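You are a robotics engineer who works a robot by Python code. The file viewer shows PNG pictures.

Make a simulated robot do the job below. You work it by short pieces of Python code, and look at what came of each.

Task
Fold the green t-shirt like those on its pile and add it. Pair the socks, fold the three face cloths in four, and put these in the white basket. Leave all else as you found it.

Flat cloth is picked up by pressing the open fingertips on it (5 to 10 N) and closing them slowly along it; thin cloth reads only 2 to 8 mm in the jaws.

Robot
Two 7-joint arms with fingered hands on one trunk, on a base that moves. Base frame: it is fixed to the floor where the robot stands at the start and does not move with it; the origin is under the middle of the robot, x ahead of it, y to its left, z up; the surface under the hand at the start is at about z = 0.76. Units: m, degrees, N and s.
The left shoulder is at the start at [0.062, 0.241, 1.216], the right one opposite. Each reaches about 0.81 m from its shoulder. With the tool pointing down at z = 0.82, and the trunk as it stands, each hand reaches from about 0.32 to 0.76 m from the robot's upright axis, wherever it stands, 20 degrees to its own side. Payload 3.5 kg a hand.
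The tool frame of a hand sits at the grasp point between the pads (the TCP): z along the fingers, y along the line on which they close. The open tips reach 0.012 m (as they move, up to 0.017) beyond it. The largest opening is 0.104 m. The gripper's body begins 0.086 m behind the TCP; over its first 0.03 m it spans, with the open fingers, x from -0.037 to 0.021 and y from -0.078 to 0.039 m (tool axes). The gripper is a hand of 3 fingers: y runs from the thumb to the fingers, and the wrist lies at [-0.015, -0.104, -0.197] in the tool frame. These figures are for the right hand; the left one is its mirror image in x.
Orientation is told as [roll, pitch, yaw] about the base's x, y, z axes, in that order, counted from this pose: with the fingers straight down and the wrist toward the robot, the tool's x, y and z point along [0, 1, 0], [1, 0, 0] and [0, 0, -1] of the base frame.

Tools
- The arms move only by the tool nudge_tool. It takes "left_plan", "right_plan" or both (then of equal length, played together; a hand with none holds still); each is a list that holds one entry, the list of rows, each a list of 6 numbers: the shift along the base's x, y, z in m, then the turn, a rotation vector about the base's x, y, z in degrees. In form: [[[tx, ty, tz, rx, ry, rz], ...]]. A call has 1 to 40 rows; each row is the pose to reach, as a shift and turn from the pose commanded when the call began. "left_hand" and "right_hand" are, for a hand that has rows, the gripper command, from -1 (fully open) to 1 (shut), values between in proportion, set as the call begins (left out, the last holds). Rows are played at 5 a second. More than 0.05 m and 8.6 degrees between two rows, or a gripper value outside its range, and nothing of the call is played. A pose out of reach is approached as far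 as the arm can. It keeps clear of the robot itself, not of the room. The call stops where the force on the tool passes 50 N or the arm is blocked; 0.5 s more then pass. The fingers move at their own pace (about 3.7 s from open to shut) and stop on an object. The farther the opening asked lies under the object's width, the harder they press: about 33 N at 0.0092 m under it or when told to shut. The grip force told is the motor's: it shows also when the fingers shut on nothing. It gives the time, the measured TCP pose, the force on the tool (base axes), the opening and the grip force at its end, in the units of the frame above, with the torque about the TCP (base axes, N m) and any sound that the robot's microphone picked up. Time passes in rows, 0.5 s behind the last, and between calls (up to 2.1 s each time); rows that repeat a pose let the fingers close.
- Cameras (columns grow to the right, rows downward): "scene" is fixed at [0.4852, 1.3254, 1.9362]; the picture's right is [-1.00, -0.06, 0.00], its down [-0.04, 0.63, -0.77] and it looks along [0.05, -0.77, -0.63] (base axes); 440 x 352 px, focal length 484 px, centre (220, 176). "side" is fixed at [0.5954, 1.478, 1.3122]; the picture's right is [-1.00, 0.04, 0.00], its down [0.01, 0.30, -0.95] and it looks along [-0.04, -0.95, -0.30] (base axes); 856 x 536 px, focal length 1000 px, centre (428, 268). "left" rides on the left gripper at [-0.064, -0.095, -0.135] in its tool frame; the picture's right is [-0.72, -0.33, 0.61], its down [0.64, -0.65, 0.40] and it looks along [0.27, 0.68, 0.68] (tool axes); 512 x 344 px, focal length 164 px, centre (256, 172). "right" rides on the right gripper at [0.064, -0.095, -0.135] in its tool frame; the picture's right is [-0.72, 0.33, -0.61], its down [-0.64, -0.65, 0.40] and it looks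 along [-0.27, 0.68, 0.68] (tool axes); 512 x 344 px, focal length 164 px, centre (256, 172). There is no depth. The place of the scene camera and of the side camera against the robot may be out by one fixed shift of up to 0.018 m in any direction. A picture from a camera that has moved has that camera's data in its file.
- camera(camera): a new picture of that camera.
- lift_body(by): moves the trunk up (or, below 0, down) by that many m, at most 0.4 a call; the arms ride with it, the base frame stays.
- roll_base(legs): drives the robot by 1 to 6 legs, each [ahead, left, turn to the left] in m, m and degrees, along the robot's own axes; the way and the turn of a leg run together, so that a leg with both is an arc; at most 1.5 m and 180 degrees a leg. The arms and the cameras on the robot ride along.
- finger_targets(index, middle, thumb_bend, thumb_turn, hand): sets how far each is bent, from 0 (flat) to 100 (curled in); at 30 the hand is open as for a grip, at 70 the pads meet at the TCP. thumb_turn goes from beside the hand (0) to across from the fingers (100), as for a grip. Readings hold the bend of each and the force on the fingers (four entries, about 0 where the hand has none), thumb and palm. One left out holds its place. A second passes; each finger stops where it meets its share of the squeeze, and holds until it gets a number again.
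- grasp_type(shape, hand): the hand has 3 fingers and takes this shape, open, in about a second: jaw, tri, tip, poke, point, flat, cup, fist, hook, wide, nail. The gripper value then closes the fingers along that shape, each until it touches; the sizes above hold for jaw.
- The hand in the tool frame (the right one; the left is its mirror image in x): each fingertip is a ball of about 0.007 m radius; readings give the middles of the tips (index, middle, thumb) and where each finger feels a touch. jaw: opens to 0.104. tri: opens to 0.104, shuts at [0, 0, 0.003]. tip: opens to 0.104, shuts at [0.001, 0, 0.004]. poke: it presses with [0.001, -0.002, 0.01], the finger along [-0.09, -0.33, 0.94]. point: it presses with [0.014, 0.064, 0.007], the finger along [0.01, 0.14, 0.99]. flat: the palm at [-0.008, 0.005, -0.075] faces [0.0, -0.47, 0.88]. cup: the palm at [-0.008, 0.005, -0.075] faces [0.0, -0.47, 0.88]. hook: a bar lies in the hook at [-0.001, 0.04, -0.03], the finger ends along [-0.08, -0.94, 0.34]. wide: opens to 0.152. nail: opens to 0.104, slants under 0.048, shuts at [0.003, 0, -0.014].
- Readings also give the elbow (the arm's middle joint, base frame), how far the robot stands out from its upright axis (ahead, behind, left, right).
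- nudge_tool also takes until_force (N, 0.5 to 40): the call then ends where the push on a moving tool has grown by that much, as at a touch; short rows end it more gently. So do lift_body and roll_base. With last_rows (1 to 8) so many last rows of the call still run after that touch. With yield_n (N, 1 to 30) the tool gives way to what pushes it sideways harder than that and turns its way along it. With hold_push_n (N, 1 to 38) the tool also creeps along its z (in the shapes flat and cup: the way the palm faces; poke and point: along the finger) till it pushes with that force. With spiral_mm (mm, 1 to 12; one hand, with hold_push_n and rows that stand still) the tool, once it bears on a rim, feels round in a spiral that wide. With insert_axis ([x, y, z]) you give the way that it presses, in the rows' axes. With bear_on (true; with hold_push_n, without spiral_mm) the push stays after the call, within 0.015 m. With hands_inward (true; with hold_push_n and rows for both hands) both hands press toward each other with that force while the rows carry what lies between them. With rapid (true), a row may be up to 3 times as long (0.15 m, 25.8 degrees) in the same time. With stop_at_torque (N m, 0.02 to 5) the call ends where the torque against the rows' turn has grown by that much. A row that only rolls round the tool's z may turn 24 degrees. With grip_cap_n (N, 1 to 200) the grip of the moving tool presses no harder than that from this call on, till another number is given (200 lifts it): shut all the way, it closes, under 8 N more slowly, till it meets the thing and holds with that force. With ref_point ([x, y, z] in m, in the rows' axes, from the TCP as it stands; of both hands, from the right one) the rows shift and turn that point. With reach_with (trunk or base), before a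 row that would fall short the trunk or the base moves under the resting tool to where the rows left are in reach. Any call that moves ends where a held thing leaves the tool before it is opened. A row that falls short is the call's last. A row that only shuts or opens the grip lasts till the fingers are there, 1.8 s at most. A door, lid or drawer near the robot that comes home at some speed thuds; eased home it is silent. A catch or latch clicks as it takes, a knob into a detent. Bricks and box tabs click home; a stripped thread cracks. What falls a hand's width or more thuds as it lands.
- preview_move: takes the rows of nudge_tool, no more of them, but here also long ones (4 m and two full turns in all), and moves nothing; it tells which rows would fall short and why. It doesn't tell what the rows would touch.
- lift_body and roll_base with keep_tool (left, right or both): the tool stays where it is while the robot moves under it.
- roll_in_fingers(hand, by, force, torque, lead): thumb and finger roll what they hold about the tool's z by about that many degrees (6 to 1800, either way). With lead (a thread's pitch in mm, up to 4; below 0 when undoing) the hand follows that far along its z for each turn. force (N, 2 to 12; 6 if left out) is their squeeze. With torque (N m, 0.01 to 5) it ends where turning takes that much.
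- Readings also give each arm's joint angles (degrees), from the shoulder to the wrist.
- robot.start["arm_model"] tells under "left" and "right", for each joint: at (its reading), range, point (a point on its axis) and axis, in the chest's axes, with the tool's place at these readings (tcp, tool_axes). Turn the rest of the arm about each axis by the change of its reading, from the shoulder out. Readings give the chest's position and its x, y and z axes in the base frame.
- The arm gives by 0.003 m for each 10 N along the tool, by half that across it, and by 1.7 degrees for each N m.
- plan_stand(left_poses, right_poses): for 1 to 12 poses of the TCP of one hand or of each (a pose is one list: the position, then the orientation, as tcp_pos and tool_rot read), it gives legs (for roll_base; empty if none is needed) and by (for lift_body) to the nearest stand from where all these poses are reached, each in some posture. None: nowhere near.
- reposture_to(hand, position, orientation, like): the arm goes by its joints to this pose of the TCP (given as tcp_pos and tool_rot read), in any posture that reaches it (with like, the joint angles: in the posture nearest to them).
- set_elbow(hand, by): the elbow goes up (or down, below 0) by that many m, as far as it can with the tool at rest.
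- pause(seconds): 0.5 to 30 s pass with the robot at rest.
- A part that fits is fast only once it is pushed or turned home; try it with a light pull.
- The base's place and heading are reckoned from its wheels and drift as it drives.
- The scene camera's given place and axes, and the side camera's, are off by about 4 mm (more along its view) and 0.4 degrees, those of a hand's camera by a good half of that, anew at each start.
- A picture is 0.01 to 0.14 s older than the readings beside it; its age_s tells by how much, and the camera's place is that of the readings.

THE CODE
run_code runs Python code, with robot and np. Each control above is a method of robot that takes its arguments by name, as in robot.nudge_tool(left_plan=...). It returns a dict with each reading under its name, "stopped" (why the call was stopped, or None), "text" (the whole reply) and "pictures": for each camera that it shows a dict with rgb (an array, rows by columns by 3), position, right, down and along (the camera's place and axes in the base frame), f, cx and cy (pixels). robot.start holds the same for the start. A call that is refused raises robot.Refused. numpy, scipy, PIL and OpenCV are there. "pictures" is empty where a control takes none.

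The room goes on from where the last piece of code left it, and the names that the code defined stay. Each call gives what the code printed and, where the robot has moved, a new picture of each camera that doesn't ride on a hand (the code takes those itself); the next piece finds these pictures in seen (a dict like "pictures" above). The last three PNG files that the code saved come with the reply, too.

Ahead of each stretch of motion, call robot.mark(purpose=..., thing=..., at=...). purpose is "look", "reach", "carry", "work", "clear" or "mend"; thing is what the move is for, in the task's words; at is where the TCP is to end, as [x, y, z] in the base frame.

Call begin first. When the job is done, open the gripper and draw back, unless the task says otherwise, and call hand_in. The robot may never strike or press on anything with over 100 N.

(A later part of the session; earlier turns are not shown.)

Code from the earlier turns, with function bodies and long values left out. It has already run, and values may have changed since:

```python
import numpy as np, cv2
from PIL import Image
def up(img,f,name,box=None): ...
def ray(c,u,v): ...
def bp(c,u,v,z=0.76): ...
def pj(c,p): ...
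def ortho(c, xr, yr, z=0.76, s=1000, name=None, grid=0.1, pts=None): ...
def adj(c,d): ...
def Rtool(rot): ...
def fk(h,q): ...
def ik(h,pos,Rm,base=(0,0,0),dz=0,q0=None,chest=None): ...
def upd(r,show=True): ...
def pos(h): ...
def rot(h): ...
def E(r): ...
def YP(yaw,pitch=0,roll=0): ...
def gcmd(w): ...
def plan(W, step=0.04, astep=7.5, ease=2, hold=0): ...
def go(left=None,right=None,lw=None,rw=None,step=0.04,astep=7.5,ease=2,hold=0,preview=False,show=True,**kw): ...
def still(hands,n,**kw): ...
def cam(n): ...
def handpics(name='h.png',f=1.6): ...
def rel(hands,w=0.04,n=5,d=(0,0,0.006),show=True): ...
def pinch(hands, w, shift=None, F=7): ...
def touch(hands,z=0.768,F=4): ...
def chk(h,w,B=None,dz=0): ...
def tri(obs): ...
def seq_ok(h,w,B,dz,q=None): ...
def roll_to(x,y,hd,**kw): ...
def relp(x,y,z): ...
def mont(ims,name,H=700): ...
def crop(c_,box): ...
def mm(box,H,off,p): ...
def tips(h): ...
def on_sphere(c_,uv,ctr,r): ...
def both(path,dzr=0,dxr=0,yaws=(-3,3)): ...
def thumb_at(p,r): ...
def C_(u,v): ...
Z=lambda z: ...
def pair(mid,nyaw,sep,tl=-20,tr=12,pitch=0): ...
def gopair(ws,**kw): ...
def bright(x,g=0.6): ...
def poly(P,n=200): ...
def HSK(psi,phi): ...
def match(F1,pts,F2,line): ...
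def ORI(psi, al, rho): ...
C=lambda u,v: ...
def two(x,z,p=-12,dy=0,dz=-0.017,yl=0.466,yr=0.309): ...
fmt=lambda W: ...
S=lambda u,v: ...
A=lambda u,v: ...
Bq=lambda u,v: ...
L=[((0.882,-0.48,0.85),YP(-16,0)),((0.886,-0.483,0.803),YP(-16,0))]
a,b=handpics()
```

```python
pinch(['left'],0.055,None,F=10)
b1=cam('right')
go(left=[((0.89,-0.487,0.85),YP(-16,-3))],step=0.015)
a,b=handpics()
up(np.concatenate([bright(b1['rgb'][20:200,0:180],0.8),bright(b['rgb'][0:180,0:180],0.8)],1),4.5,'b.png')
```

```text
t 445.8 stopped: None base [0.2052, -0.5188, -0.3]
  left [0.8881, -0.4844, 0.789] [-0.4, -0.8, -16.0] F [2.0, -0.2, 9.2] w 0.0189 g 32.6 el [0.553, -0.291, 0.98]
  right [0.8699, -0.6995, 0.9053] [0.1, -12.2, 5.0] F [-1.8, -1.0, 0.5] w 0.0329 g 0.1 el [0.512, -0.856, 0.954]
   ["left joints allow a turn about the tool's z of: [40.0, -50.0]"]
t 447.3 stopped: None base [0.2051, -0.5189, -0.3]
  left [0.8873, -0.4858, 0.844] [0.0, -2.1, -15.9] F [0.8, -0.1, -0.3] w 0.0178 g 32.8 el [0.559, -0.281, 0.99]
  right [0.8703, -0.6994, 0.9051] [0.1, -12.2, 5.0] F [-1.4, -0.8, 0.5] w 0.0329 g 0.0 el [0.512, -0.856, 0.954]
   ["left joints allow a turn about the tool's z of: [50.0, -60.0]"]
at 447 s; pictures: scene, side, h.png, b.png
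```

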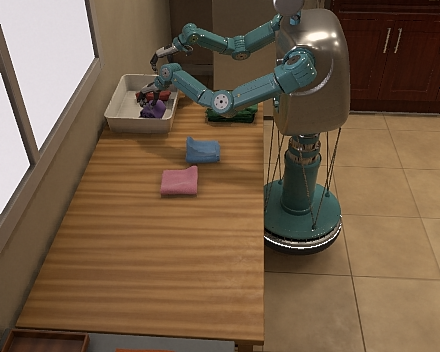

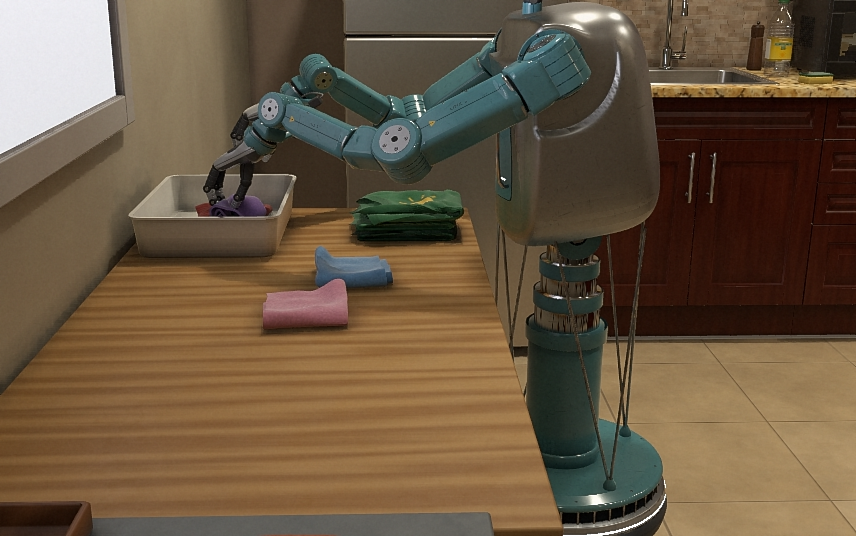

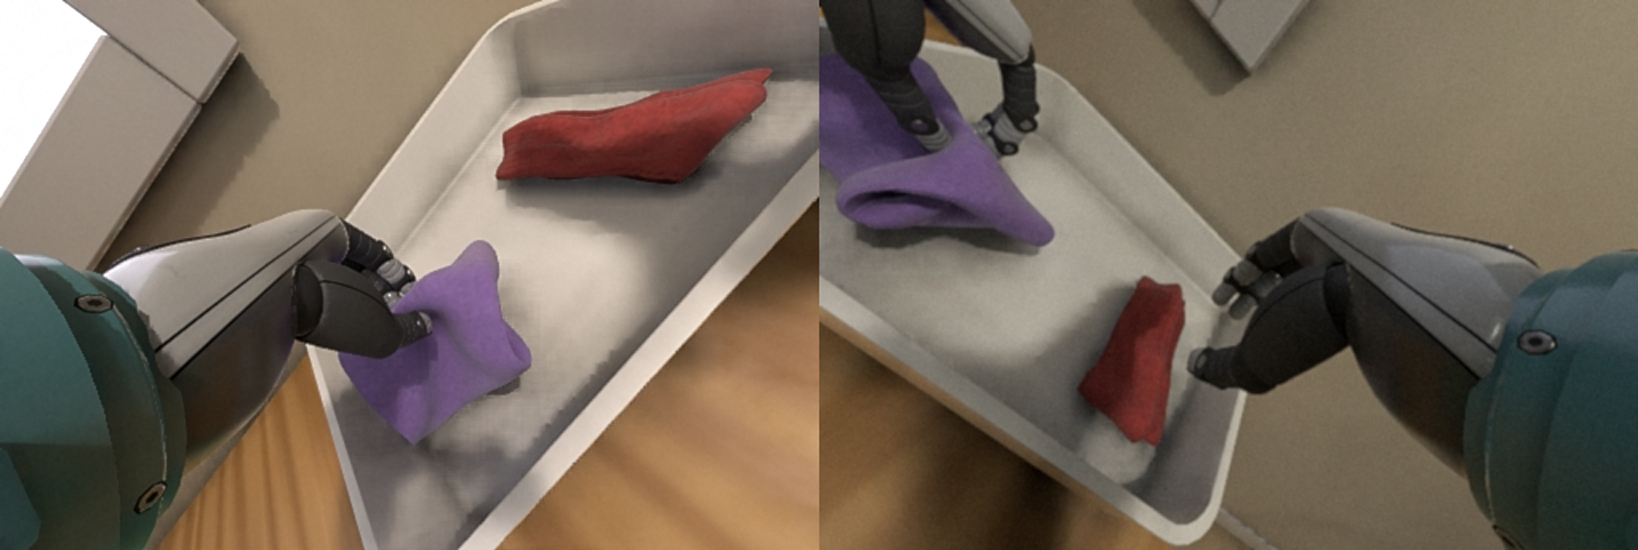

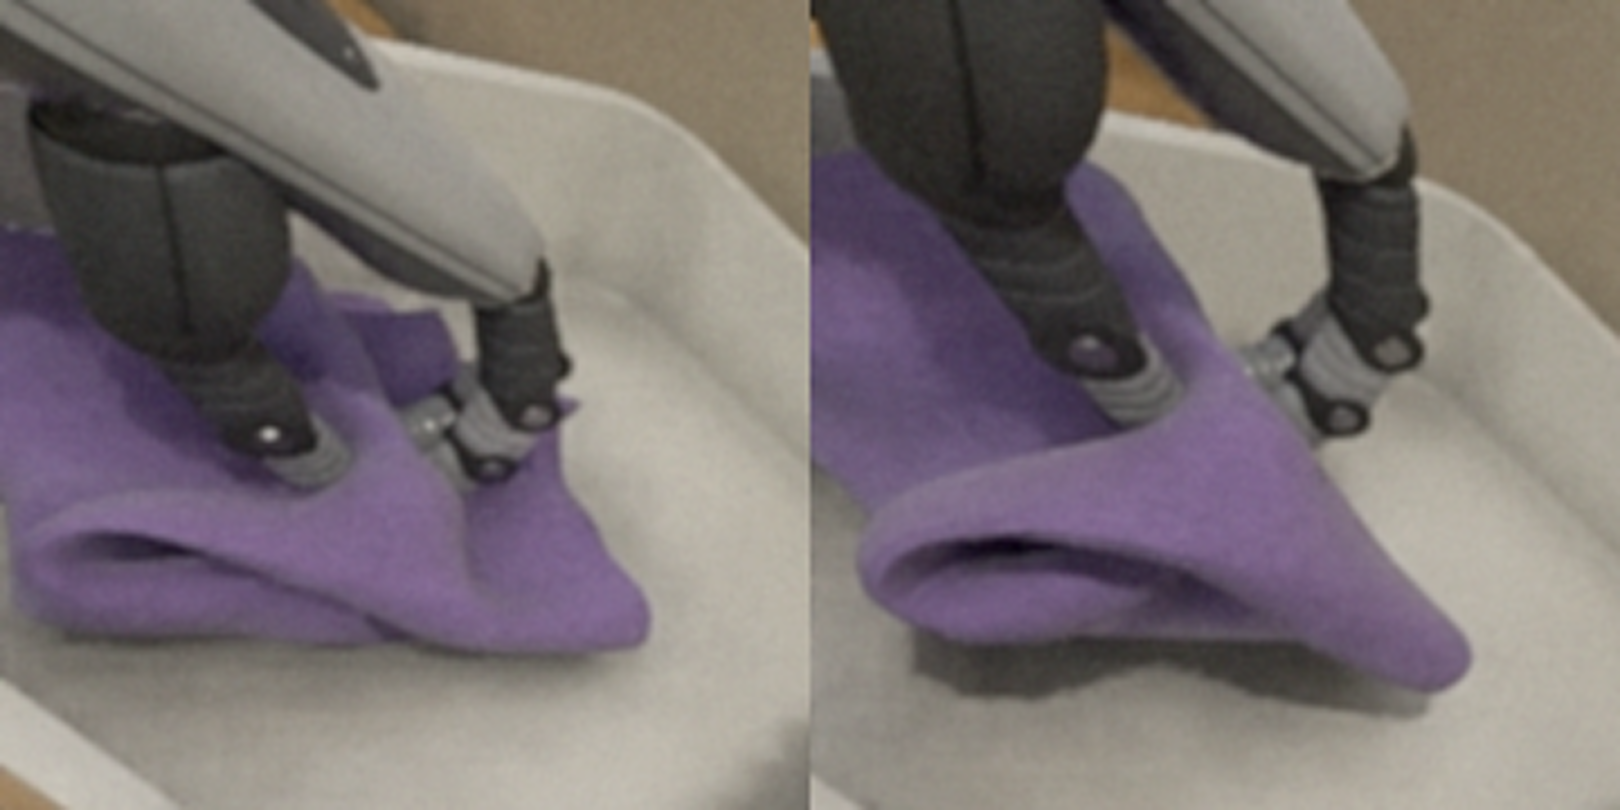

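```python
go(left=[((0.885,-0.48,0.91),YP(-14,-3)),((0.87,-0.44,0.955),YP(-10,-3))],step=0.02)
a,b=handpics()
sd=cam('side'); up(bright(sd['rgb'][100:260,160:340]),6,'s.png')
```

```text
t 449.7 stopped: None base [0.2052, -0.5189, -0.3]
  left [0.8705, -0.4401, 0.9556] [-0.2, -2.8, -10.3] F [0.2, -0.4, 0.0] w 0.0178 g 32.9 el [0.571, -0.243, 1.02]
  right [0.8703, -0.6994, 0.905] [0.1, -12.2, 5.0] F [-1.2, -0.9, 0.5] w 0.0329 g 0.1 el [0.512, -0.856, 0.953]
   ["left joints allow a turn about the tool's z of: [70.0, -80.0]"]
at 450 s; pictures: scene, side, h.png, s.png
```

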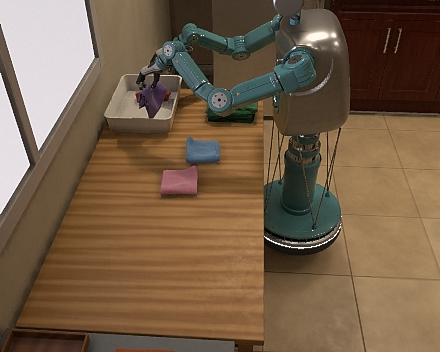

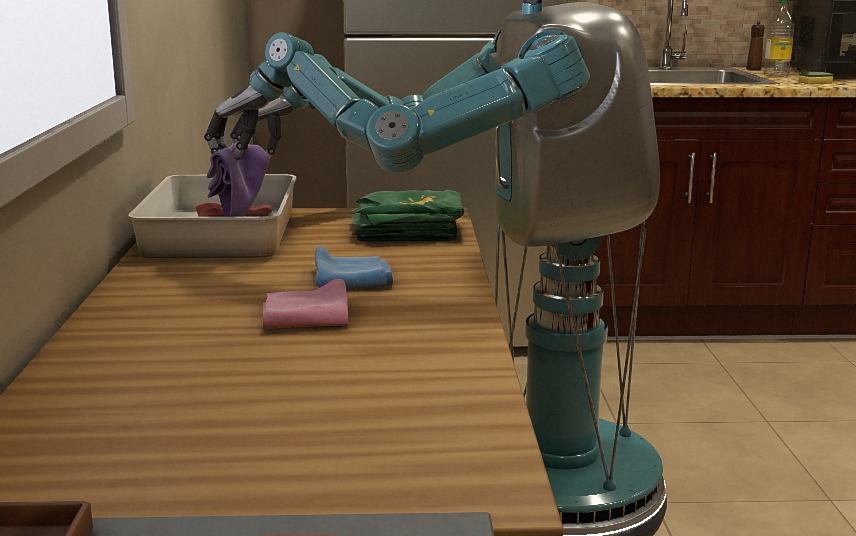

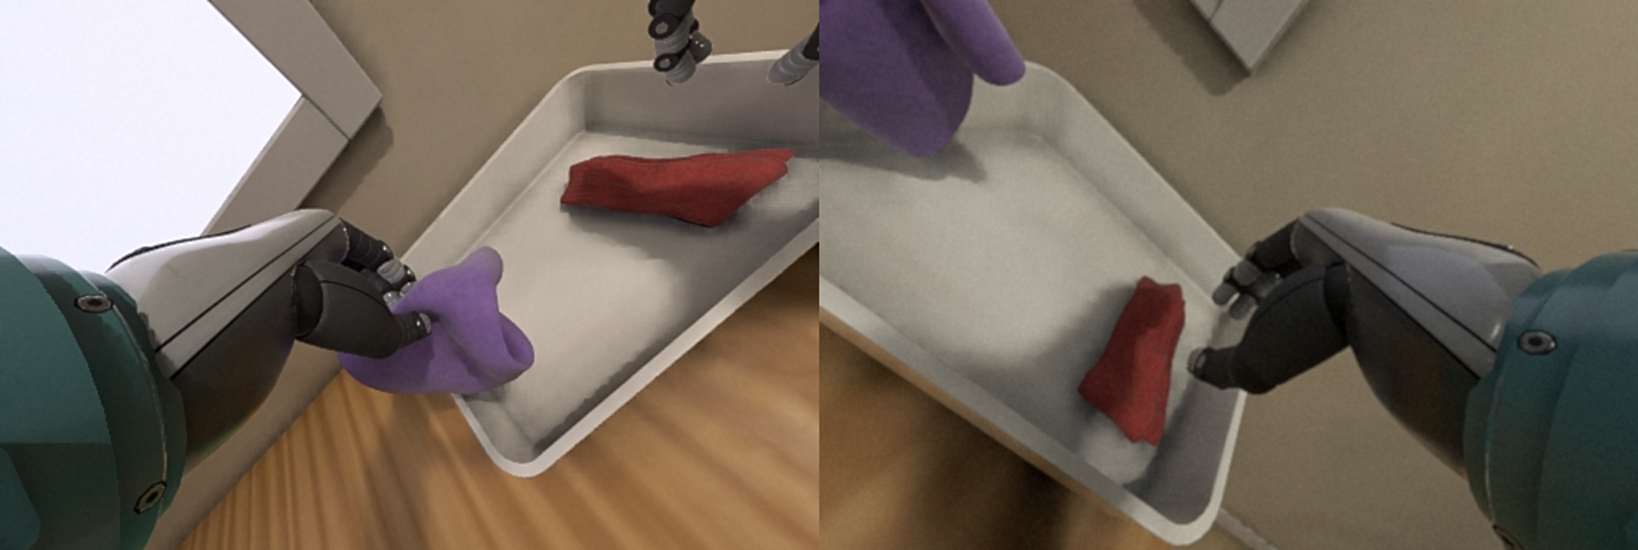

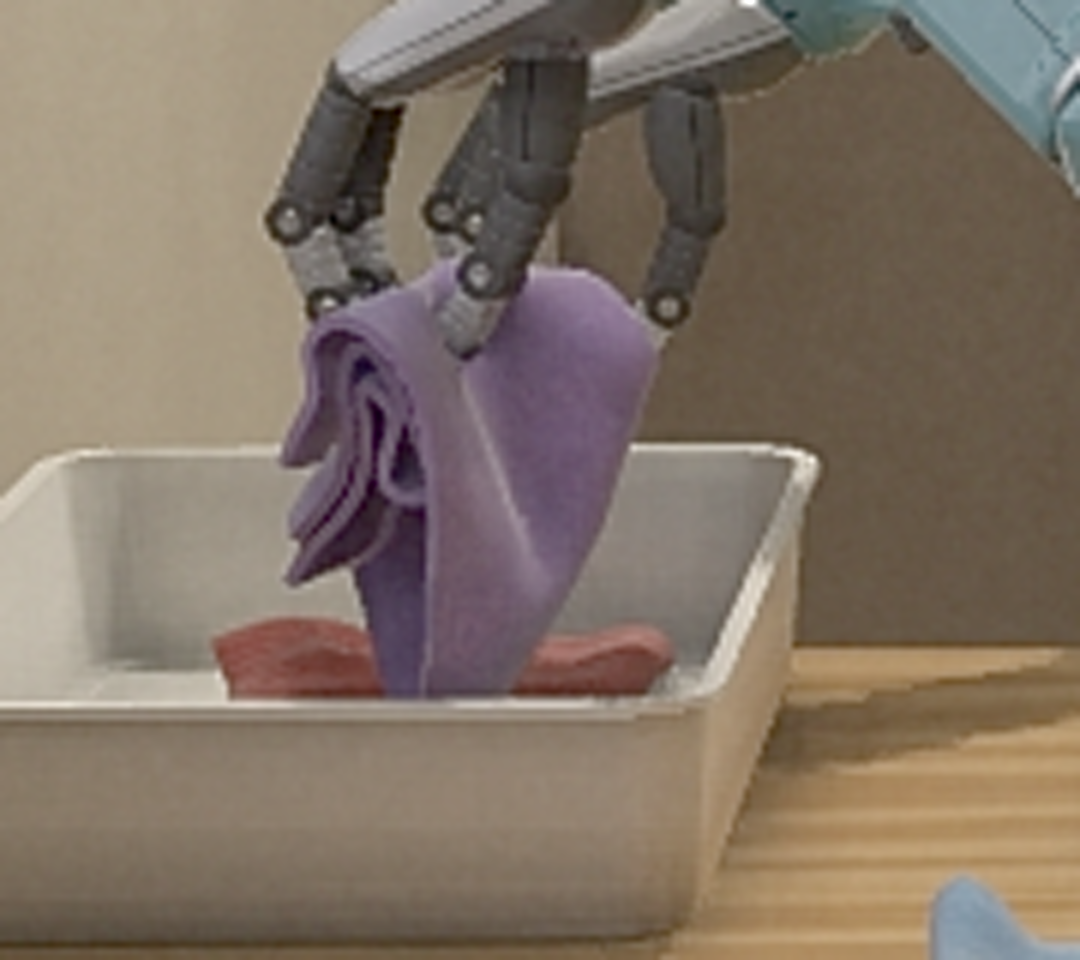

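```python
robot.mark(purpose='mend',thing='purple face cloth',at=[0.77,0.25,1.06])
L=[((0.865,-0.445,1.03),YP(-8,-6)),((0.825,-0.44,1.07),YP(-5,-10))]
R_=[((0.85,-0.71,0.94),YP(5,-12)),((0.76,-0.75,0.97),YP(10,-10))]
go(left=L,right=R_,step=0.025,preview=True)
go(left=L,right=R_,step=0.025)
roll_to(0.15,0.17,0)
a,b=handpics()
sd=cam('side'); sc=cam('scene')
```

```text
9 rows every row is in reach
left fingertips at the last pose, as now bent (base frame): [[0.849, -0.448, 1.071], [0.851, -0.432, 1.071], [0.827, -0.439, 1.069]]
right fingertips at the last pose, as now bent (base frame): [[0.783, -0.74, 0.97], [0.786, -0.757, 0.97], [0.736, -0.754, 0.963]]
t 452.6 stopped: None base [0.2051, -0.5188, -0.3]
  left [0.8254, -0.4401, 1.069] [0.3, -9.8, -5.0] F [1.4, -0.3, 0.0] w 0.0175 g 33.3 el [0.584, -0.221, 1.074]
  right [0.7601, -0.75, 0.9695] [0.1, -9.9, 10.0] F [-0.6, -0.2, 0.8] w 0.0329 g 0.1 el [0.471, -0.926, 0.959]
   ["left joints allow a turn about the tool's z of: [110.0, -100.0]", "right joints allow a turn about the tool's z of: [40.0, -200.0]"]
t 456.6 stopped: None base [0.1518, 0.172, 0.2]
  left [0.7717, 0.257, 1.0694] [0.0, -10.3, -4.4] F [1.0, 0.5, -0.4] w 0.0175 g 33.4 el [0.527, 0.474, 1.072]
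  right [0.7097, -0.0535, 0.9698] [0.1, -9.8, 10.6] F [-0.7, -0.5, 0.4] w 0.0329 g 0.1 el [0.423, -0.233, 0.959]
at 457 s; pictures: scene, side, h.png
```

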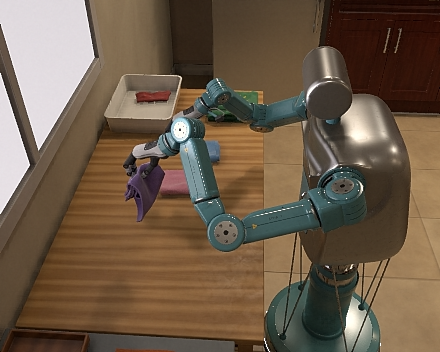

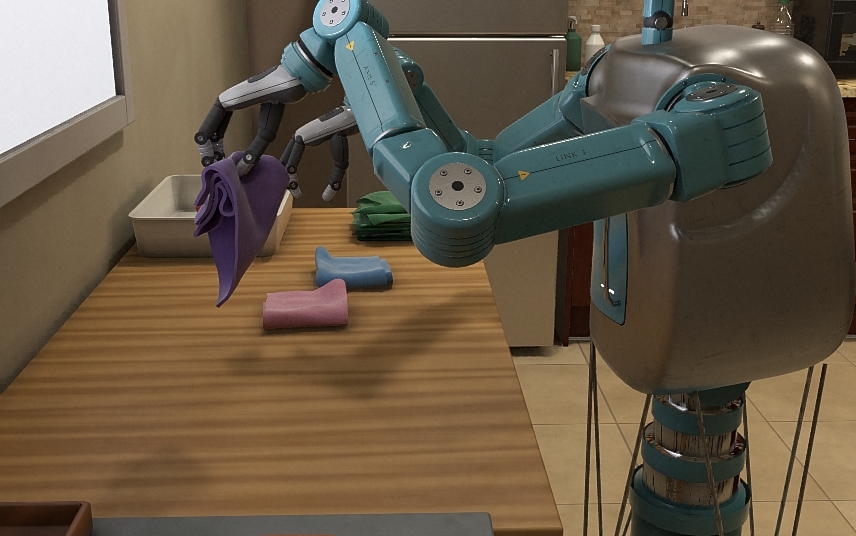

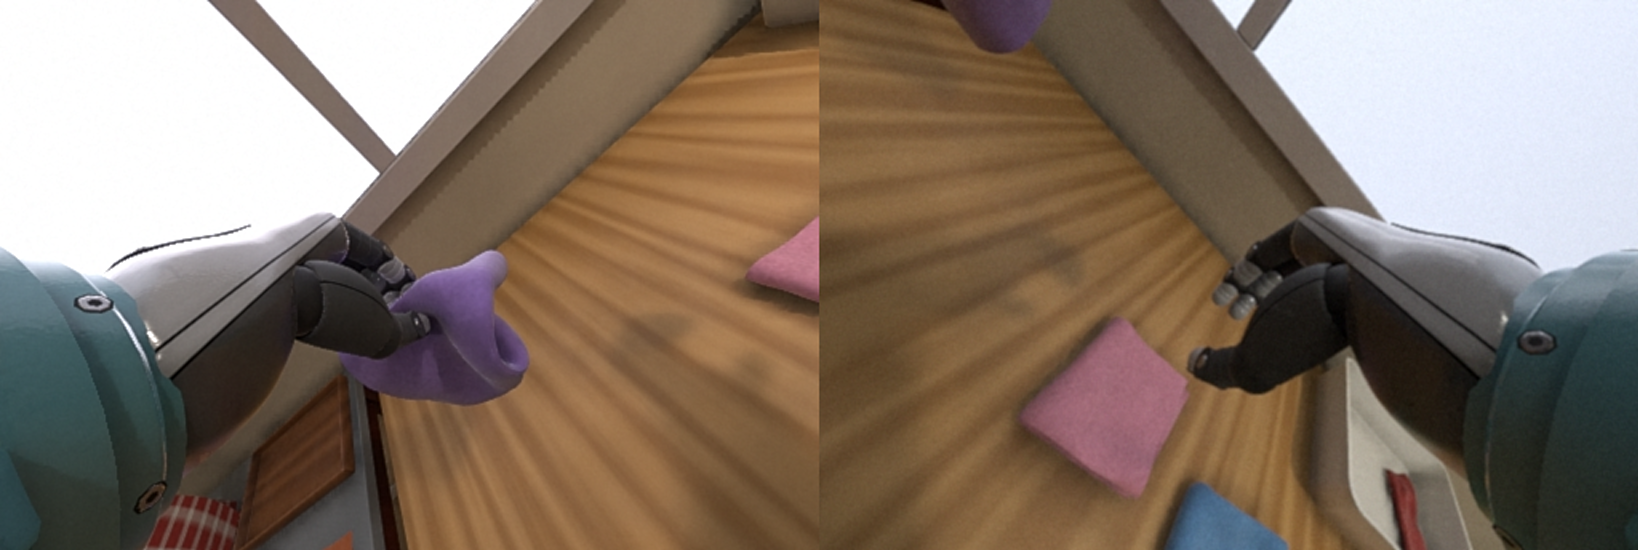

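```python
sd=cam('side'); sc=cam('scene')
I1=cv2.resize(sd['rgb'][140:320,175:305],None,fx=6,fy=6,interpolation=cv2.INTER_CUBIC); I2=cv2.resize(sc['rgb'][155:227,115:175],None,fx=15,fy=15,interpolation=cv2.INTER_CUBIC)
Image.fromarray(bright(np.concatenate([I1,I2],1))).save('s.png')
```

```text
at 457 s; pictures: s.png
```

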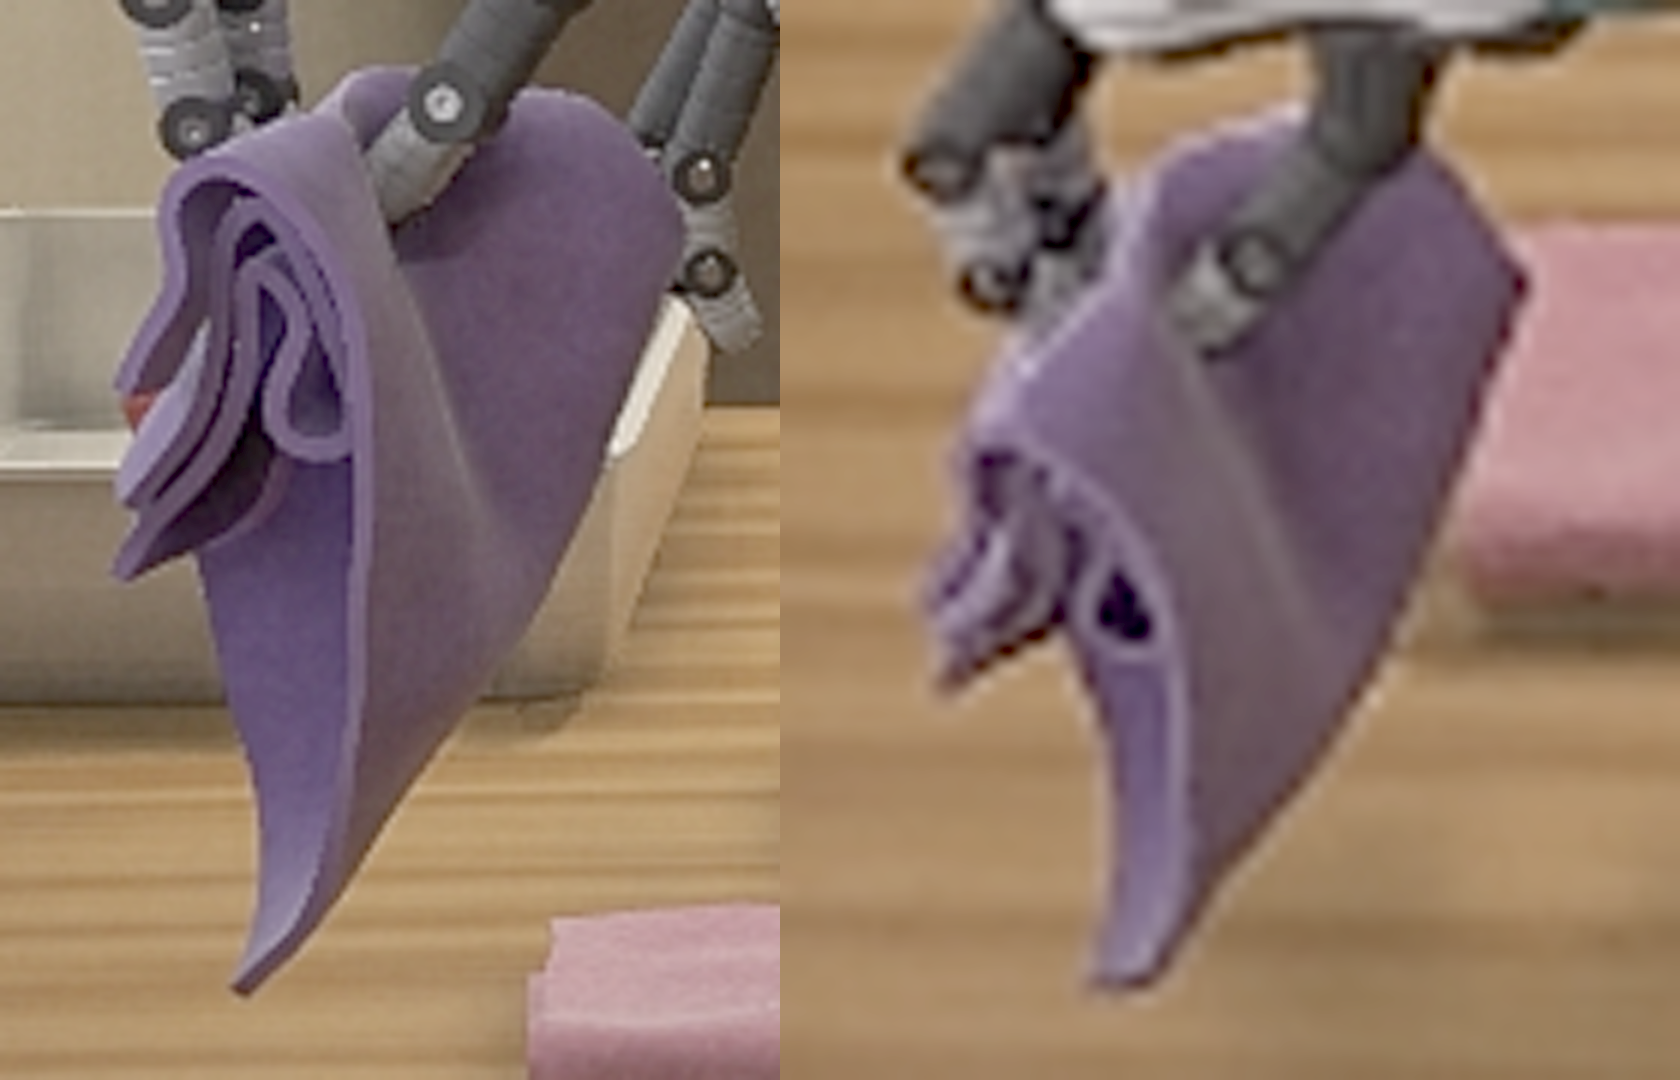

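```python
print(pos('left'), pos('right'))
sc=cam('scene'); sd=cam('side')
up(sc['rgb'],2,'sc.png'); up(sd['rgb'],1,'sd.png')
a,b=handpics()
```

```text
[0.7717 0.257  1.0694] [ 0.7097 -0.0535  0.9698]
at 457 s; pictures: sc.png, sd.png, h.png
```

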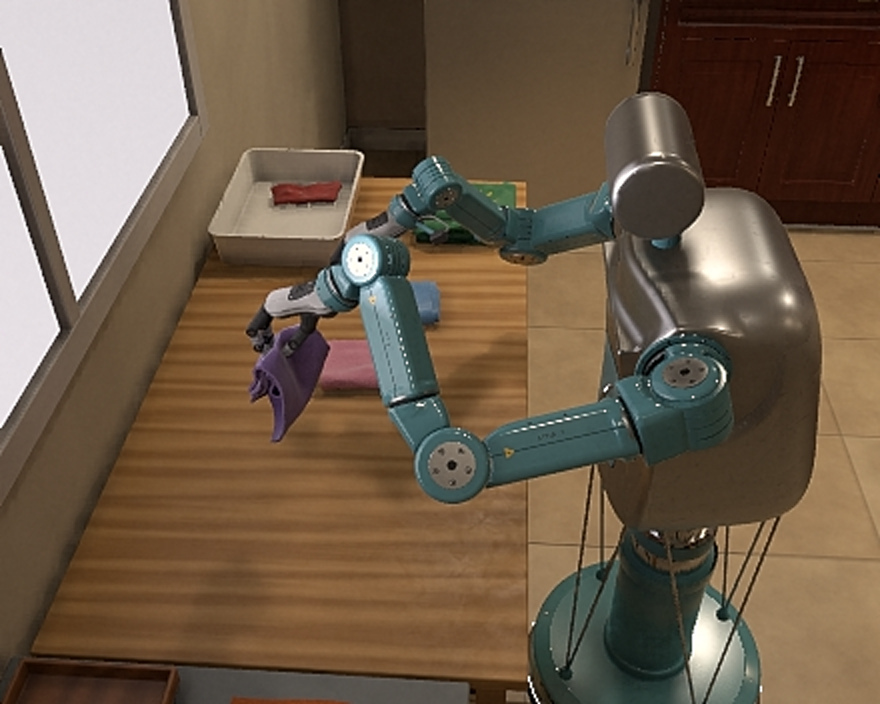

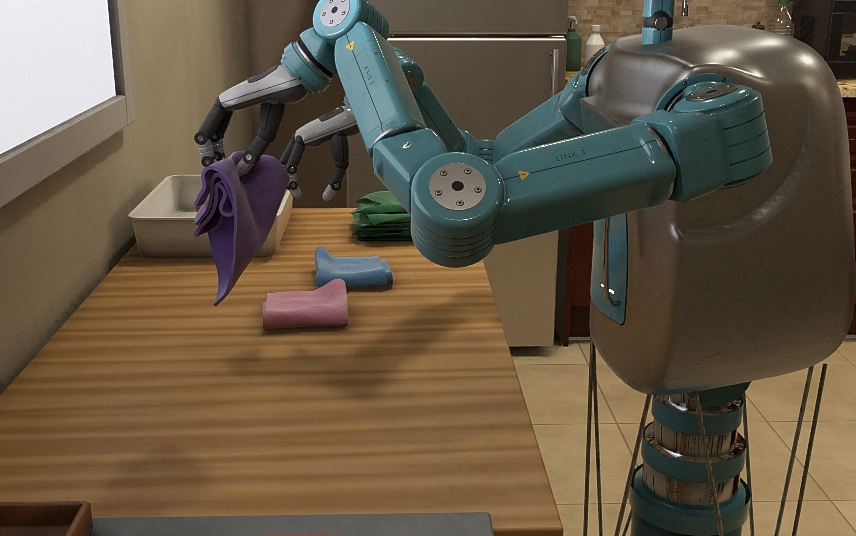

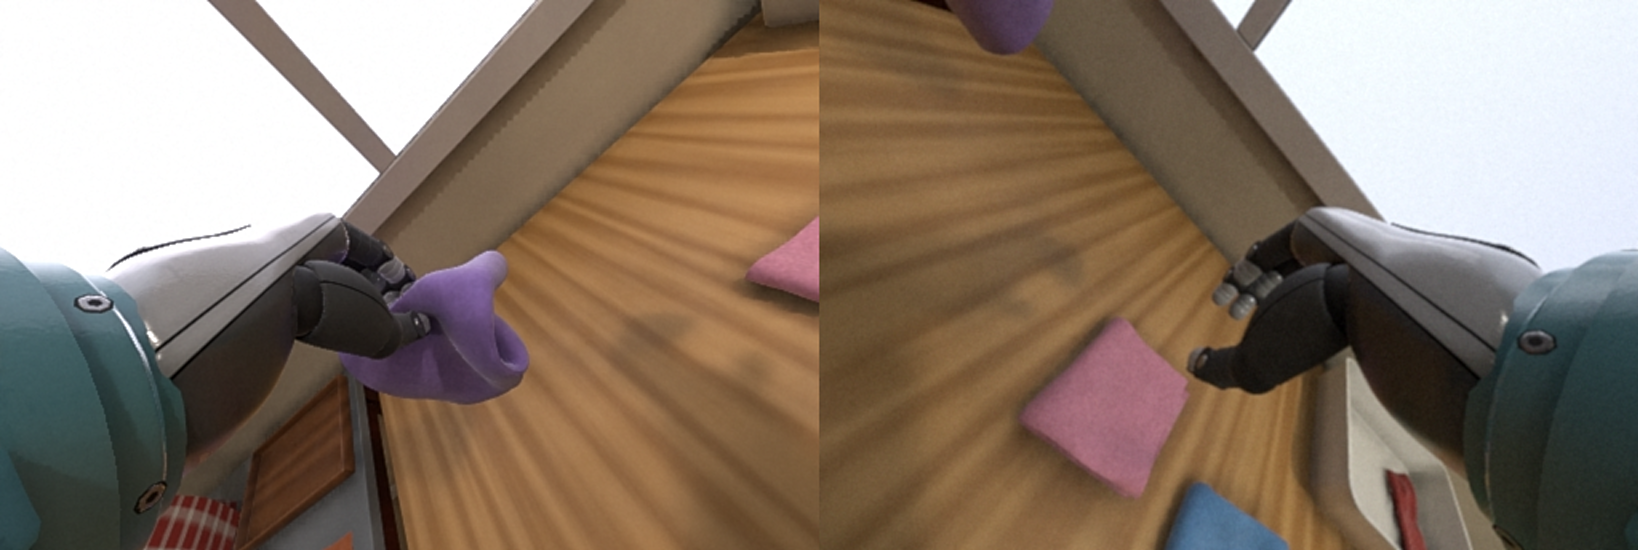

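```python
up(bright(sd['rgb'],1.3),4,'sd.png',(160,120,400,340)); up(bright(sc['rgb'],1.3),7,'sc.png',(110,140,230,240))
print(tri([(sd,(216,305)),(sc,(138,220.5))]))
```

```text
(array([0.8075, 0.2757, 0.9029]), [np.float64(1.8), np.float64(0.7)])
at 457 s; pictures: sd.png, sc.png
```

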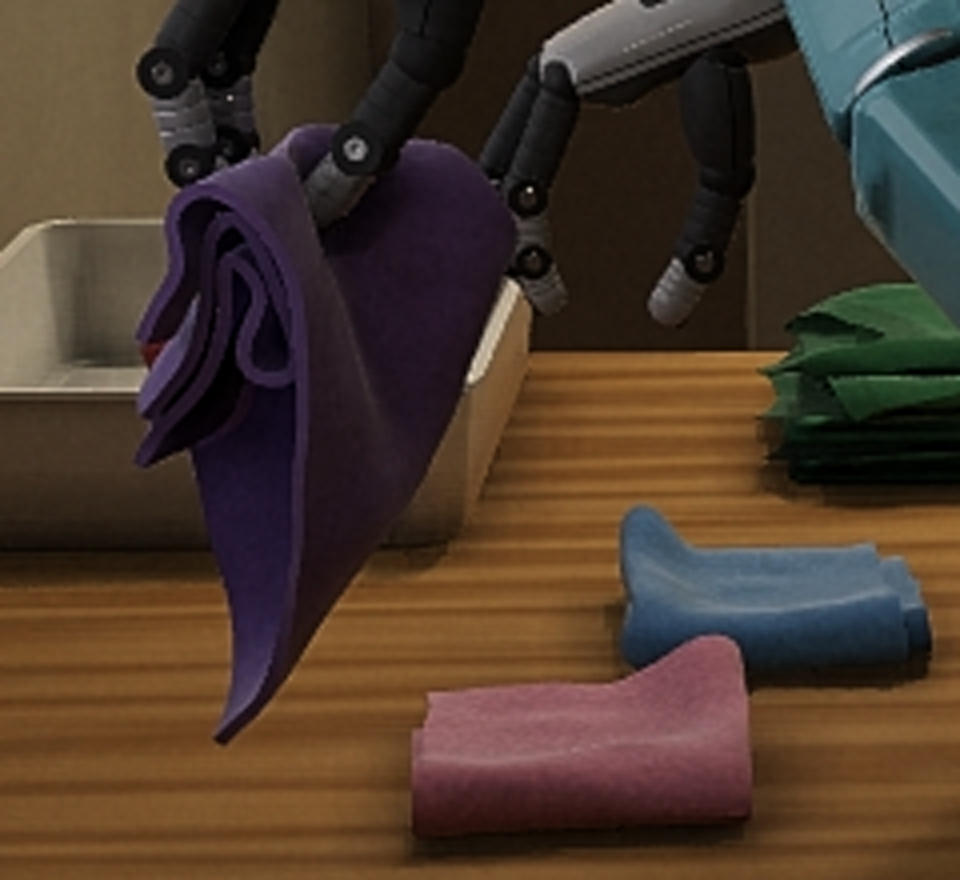

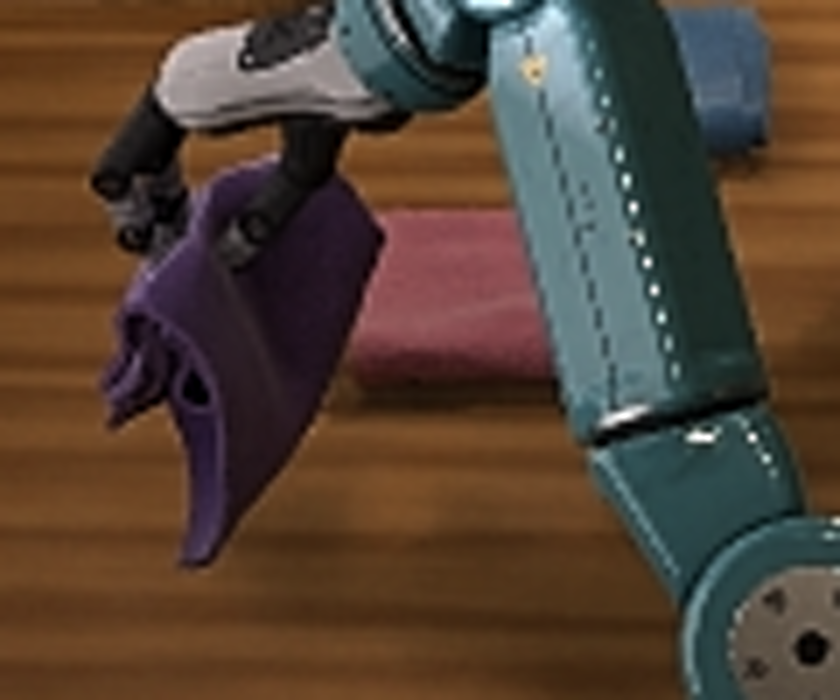

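```python
w=[((0.790,0.262,0.945),YP(-4,-12)),((0.765,0.250,0.905),YP(-4,-14)),((0.735,0.235,0.872),YP(-4,-15)),((0.725,0.225,0.850),YP(-4,-15))]
chk('left',w+[((0.745,0.22,0.79),YP(-4,-10))],dz=-0.08)
robot.mark(purpose='mend',thing='purple face cloth',at=[0.745,0.22,0.79])
go(left=w,step=0.018)
sc=cam('scene'); sd=cam('side')
up(bright(sd['rgb'],1.3),4,'sd.png',(160,240,420,440)); up(bright(sc['rgb'],1.3),7,'sc.png',(110,170,230,270))
a,b=handpics()
```

```text
left [0.79  0.262 0.945] [  0. -12.  -4.] [ 69.  18. -52.  89.  24. -81.  46.] 0.0 [0.48 0.49 1.01]
left [0.765 0.25  0.905] [  0. -14.  -4.] [ 62.  19. -55.  96.  17. -80.  51.] 0.0 [0.46 0.49 0.98]
left [0.735 0.235 0.872] [  0. -15.  -4.] [ 57.  20. -58. 101.  10. -80.  56.] 0.0 [0.45 0.49 0.96]
left [0.725 0.225 0.85 ] [  0. -15.  -4.] [ 54.  19. -60. 101.   7. -79.  58.] 0.0 [0.44 0.49 0.95]
left [0.745 0.22  0.79 ] [  0. -10.  -4.] [ 54.  15. -61.  86.   9. -71.  56.] 0.0 [0.44 0.47 0.94]
t 461.1 stopped: None base [0.1517, 0.1723, 0.2]
  left [0.7249, 0.225, 0.8501] [0.2, -14.8, -4.1] F [1.4, 0.0, -0.1] w 0.0175 g 33.2 el [0.454, 0.491, 0.939]
  right [0.7097, -0.0535, 0.9697] [0.1, -9.8, 10.6] F [-1.1, -0.8, 0.9] w 0.0329 g 0.0 el [0.423, -0.232, 0.959]
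   ["left joints allow a turn about the tool's z of: [210.0, -80.0]"]
at 461 s; pictures: scene, side, sd.png, sc.png, h.png
```

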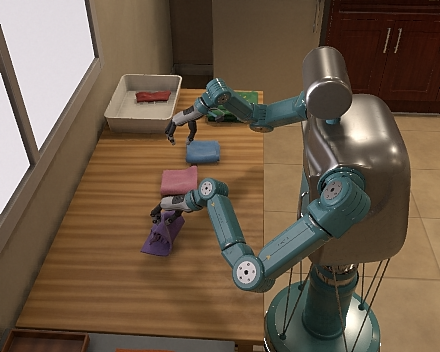

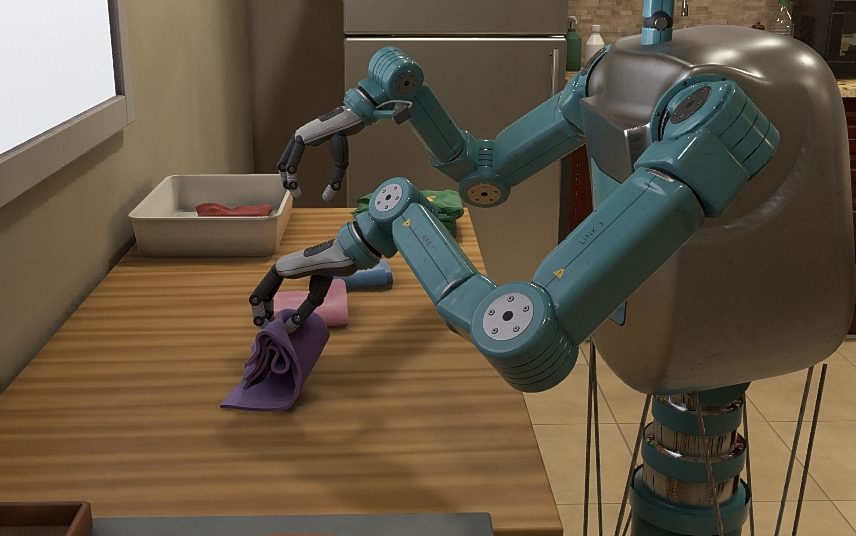

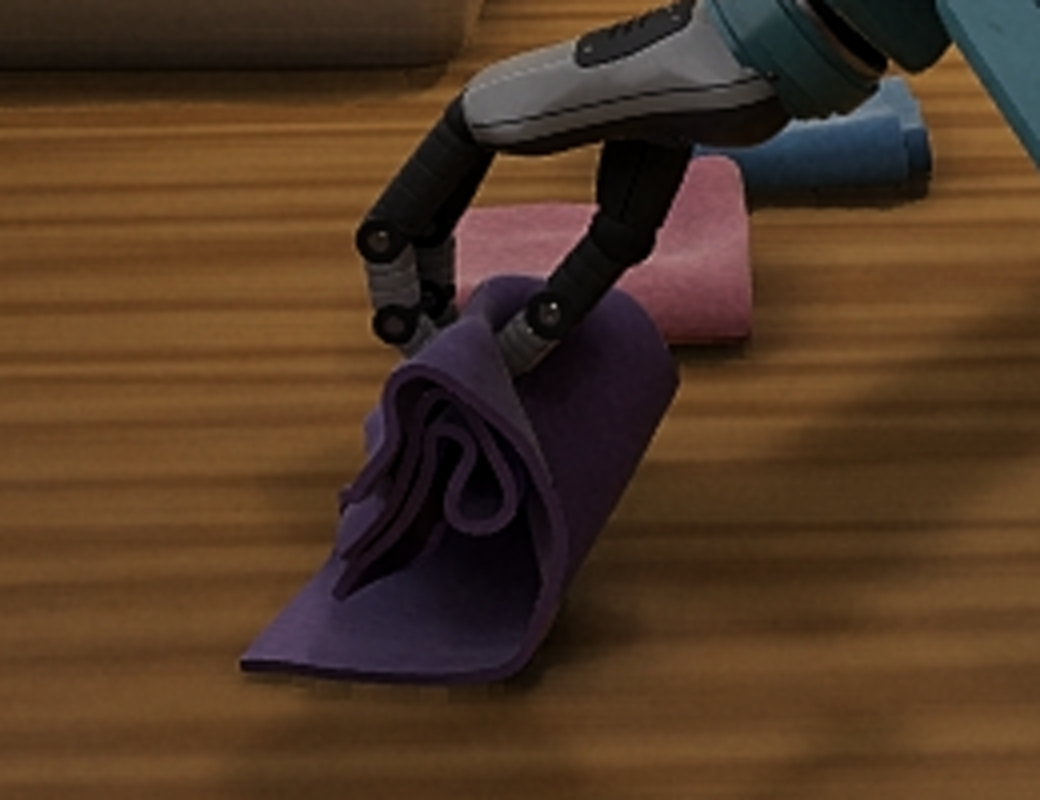

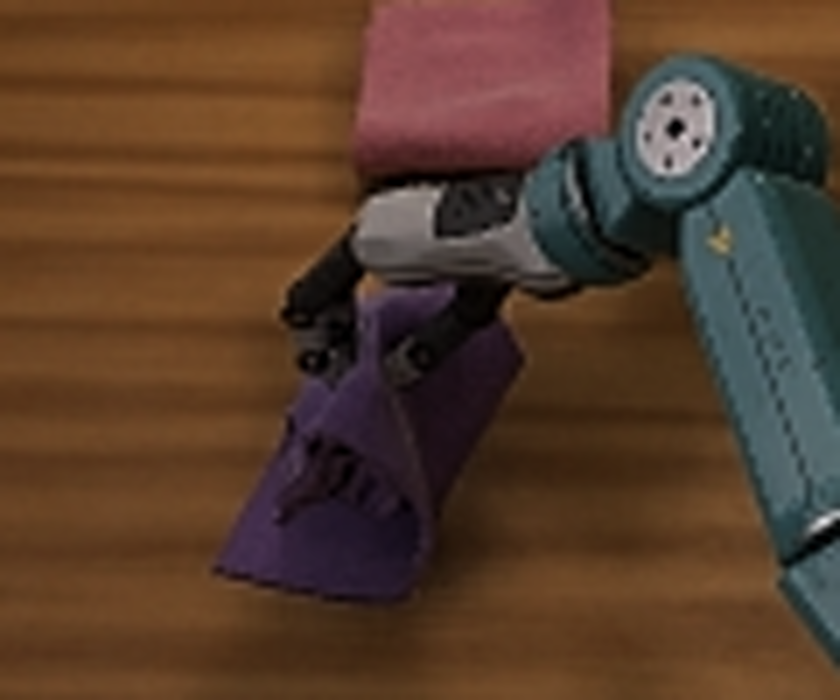

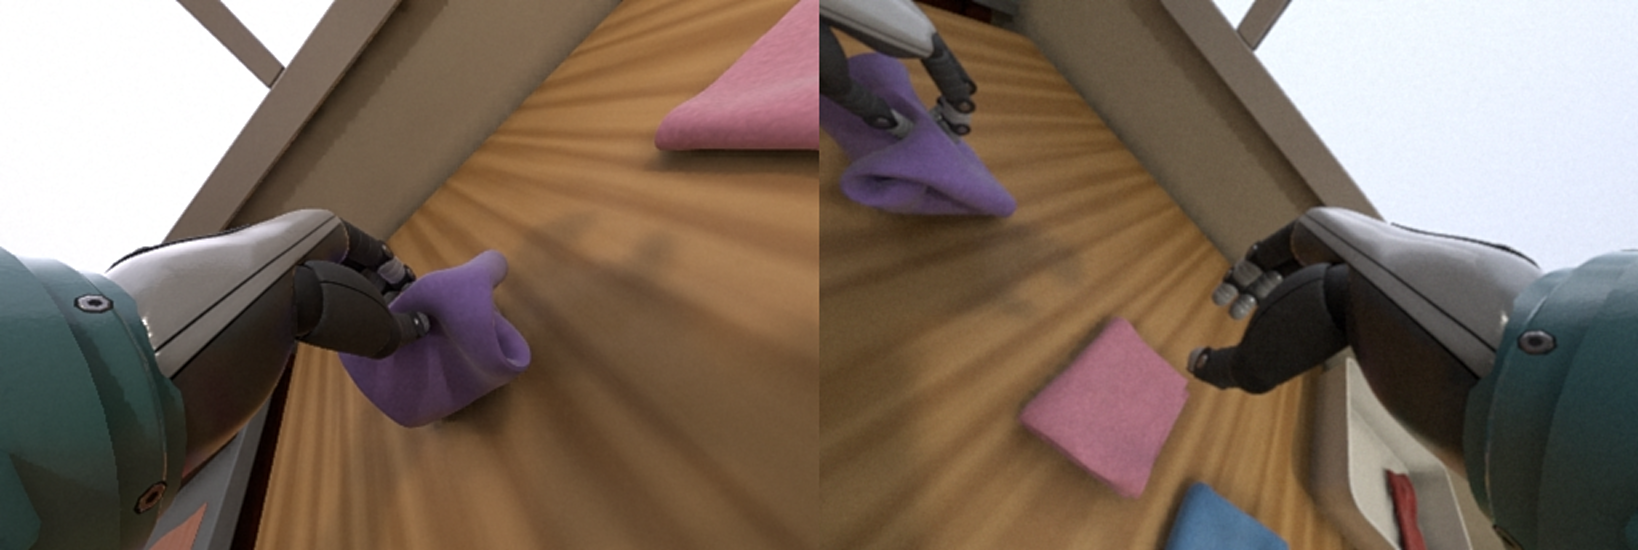

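```python
print(tri([(sd,(160+241/4,240+664/4)),(sc,(110+215/7,170+571/7))]), tri([(sd,(160+338/4,240+598/4)),(sc,(110+278/7,170+522/7))]))
go(left=[((0.752,0.226,0.838),YP(-4,-20)),((0.762,0.227,0.822),YP(-4,-20)),((0.752,0.228,0.802),YP(-4,-14))],step=0.01,astep=3)
def look(boxd=(160,240,420,440),boxc=(110,170,230,270)):
    global sc,sd,a,b
    sc=cam('scene'); sd=cam('side')
    up(bright(sd['rgb'],1.3),4,'sd.png',boxd); up(bright(sc['rgb'],1.3),7,'sc.png',boxc)
    a,b=handpics()
look()
```

```text
(array([0.8114, 0.2802, 0.7669]), [np.float64(0.5), np.float64(0.2)]) (array([0.783 , 0.2617, 0.7813]), [np.float64(0.3), np.float64(0.1)])
t 463.4 stopped: None base [0.1517, 0.1723, 0.2]
  left [0.7518, 0.2274, 0.8021] [-0.3, -14.4, -4.1] F [1.8, 0.2, 0.3] w 0.0171 g 33.4 el [0.45, 0.486, 0.933]
  right [0.7097, -0.0535, 0.9697] [0.1, -9.8, 10.6] F [-0.9, -0.6, 0.8] w 0.0329 g 0.1 el [0.422, -0.232, 0.96]
   ["left joints allow a turn about the tool's z of: [130.0, -110.0]"]
at 463 s; pictures: scene, side, sd.png, sc.png, h.png
```

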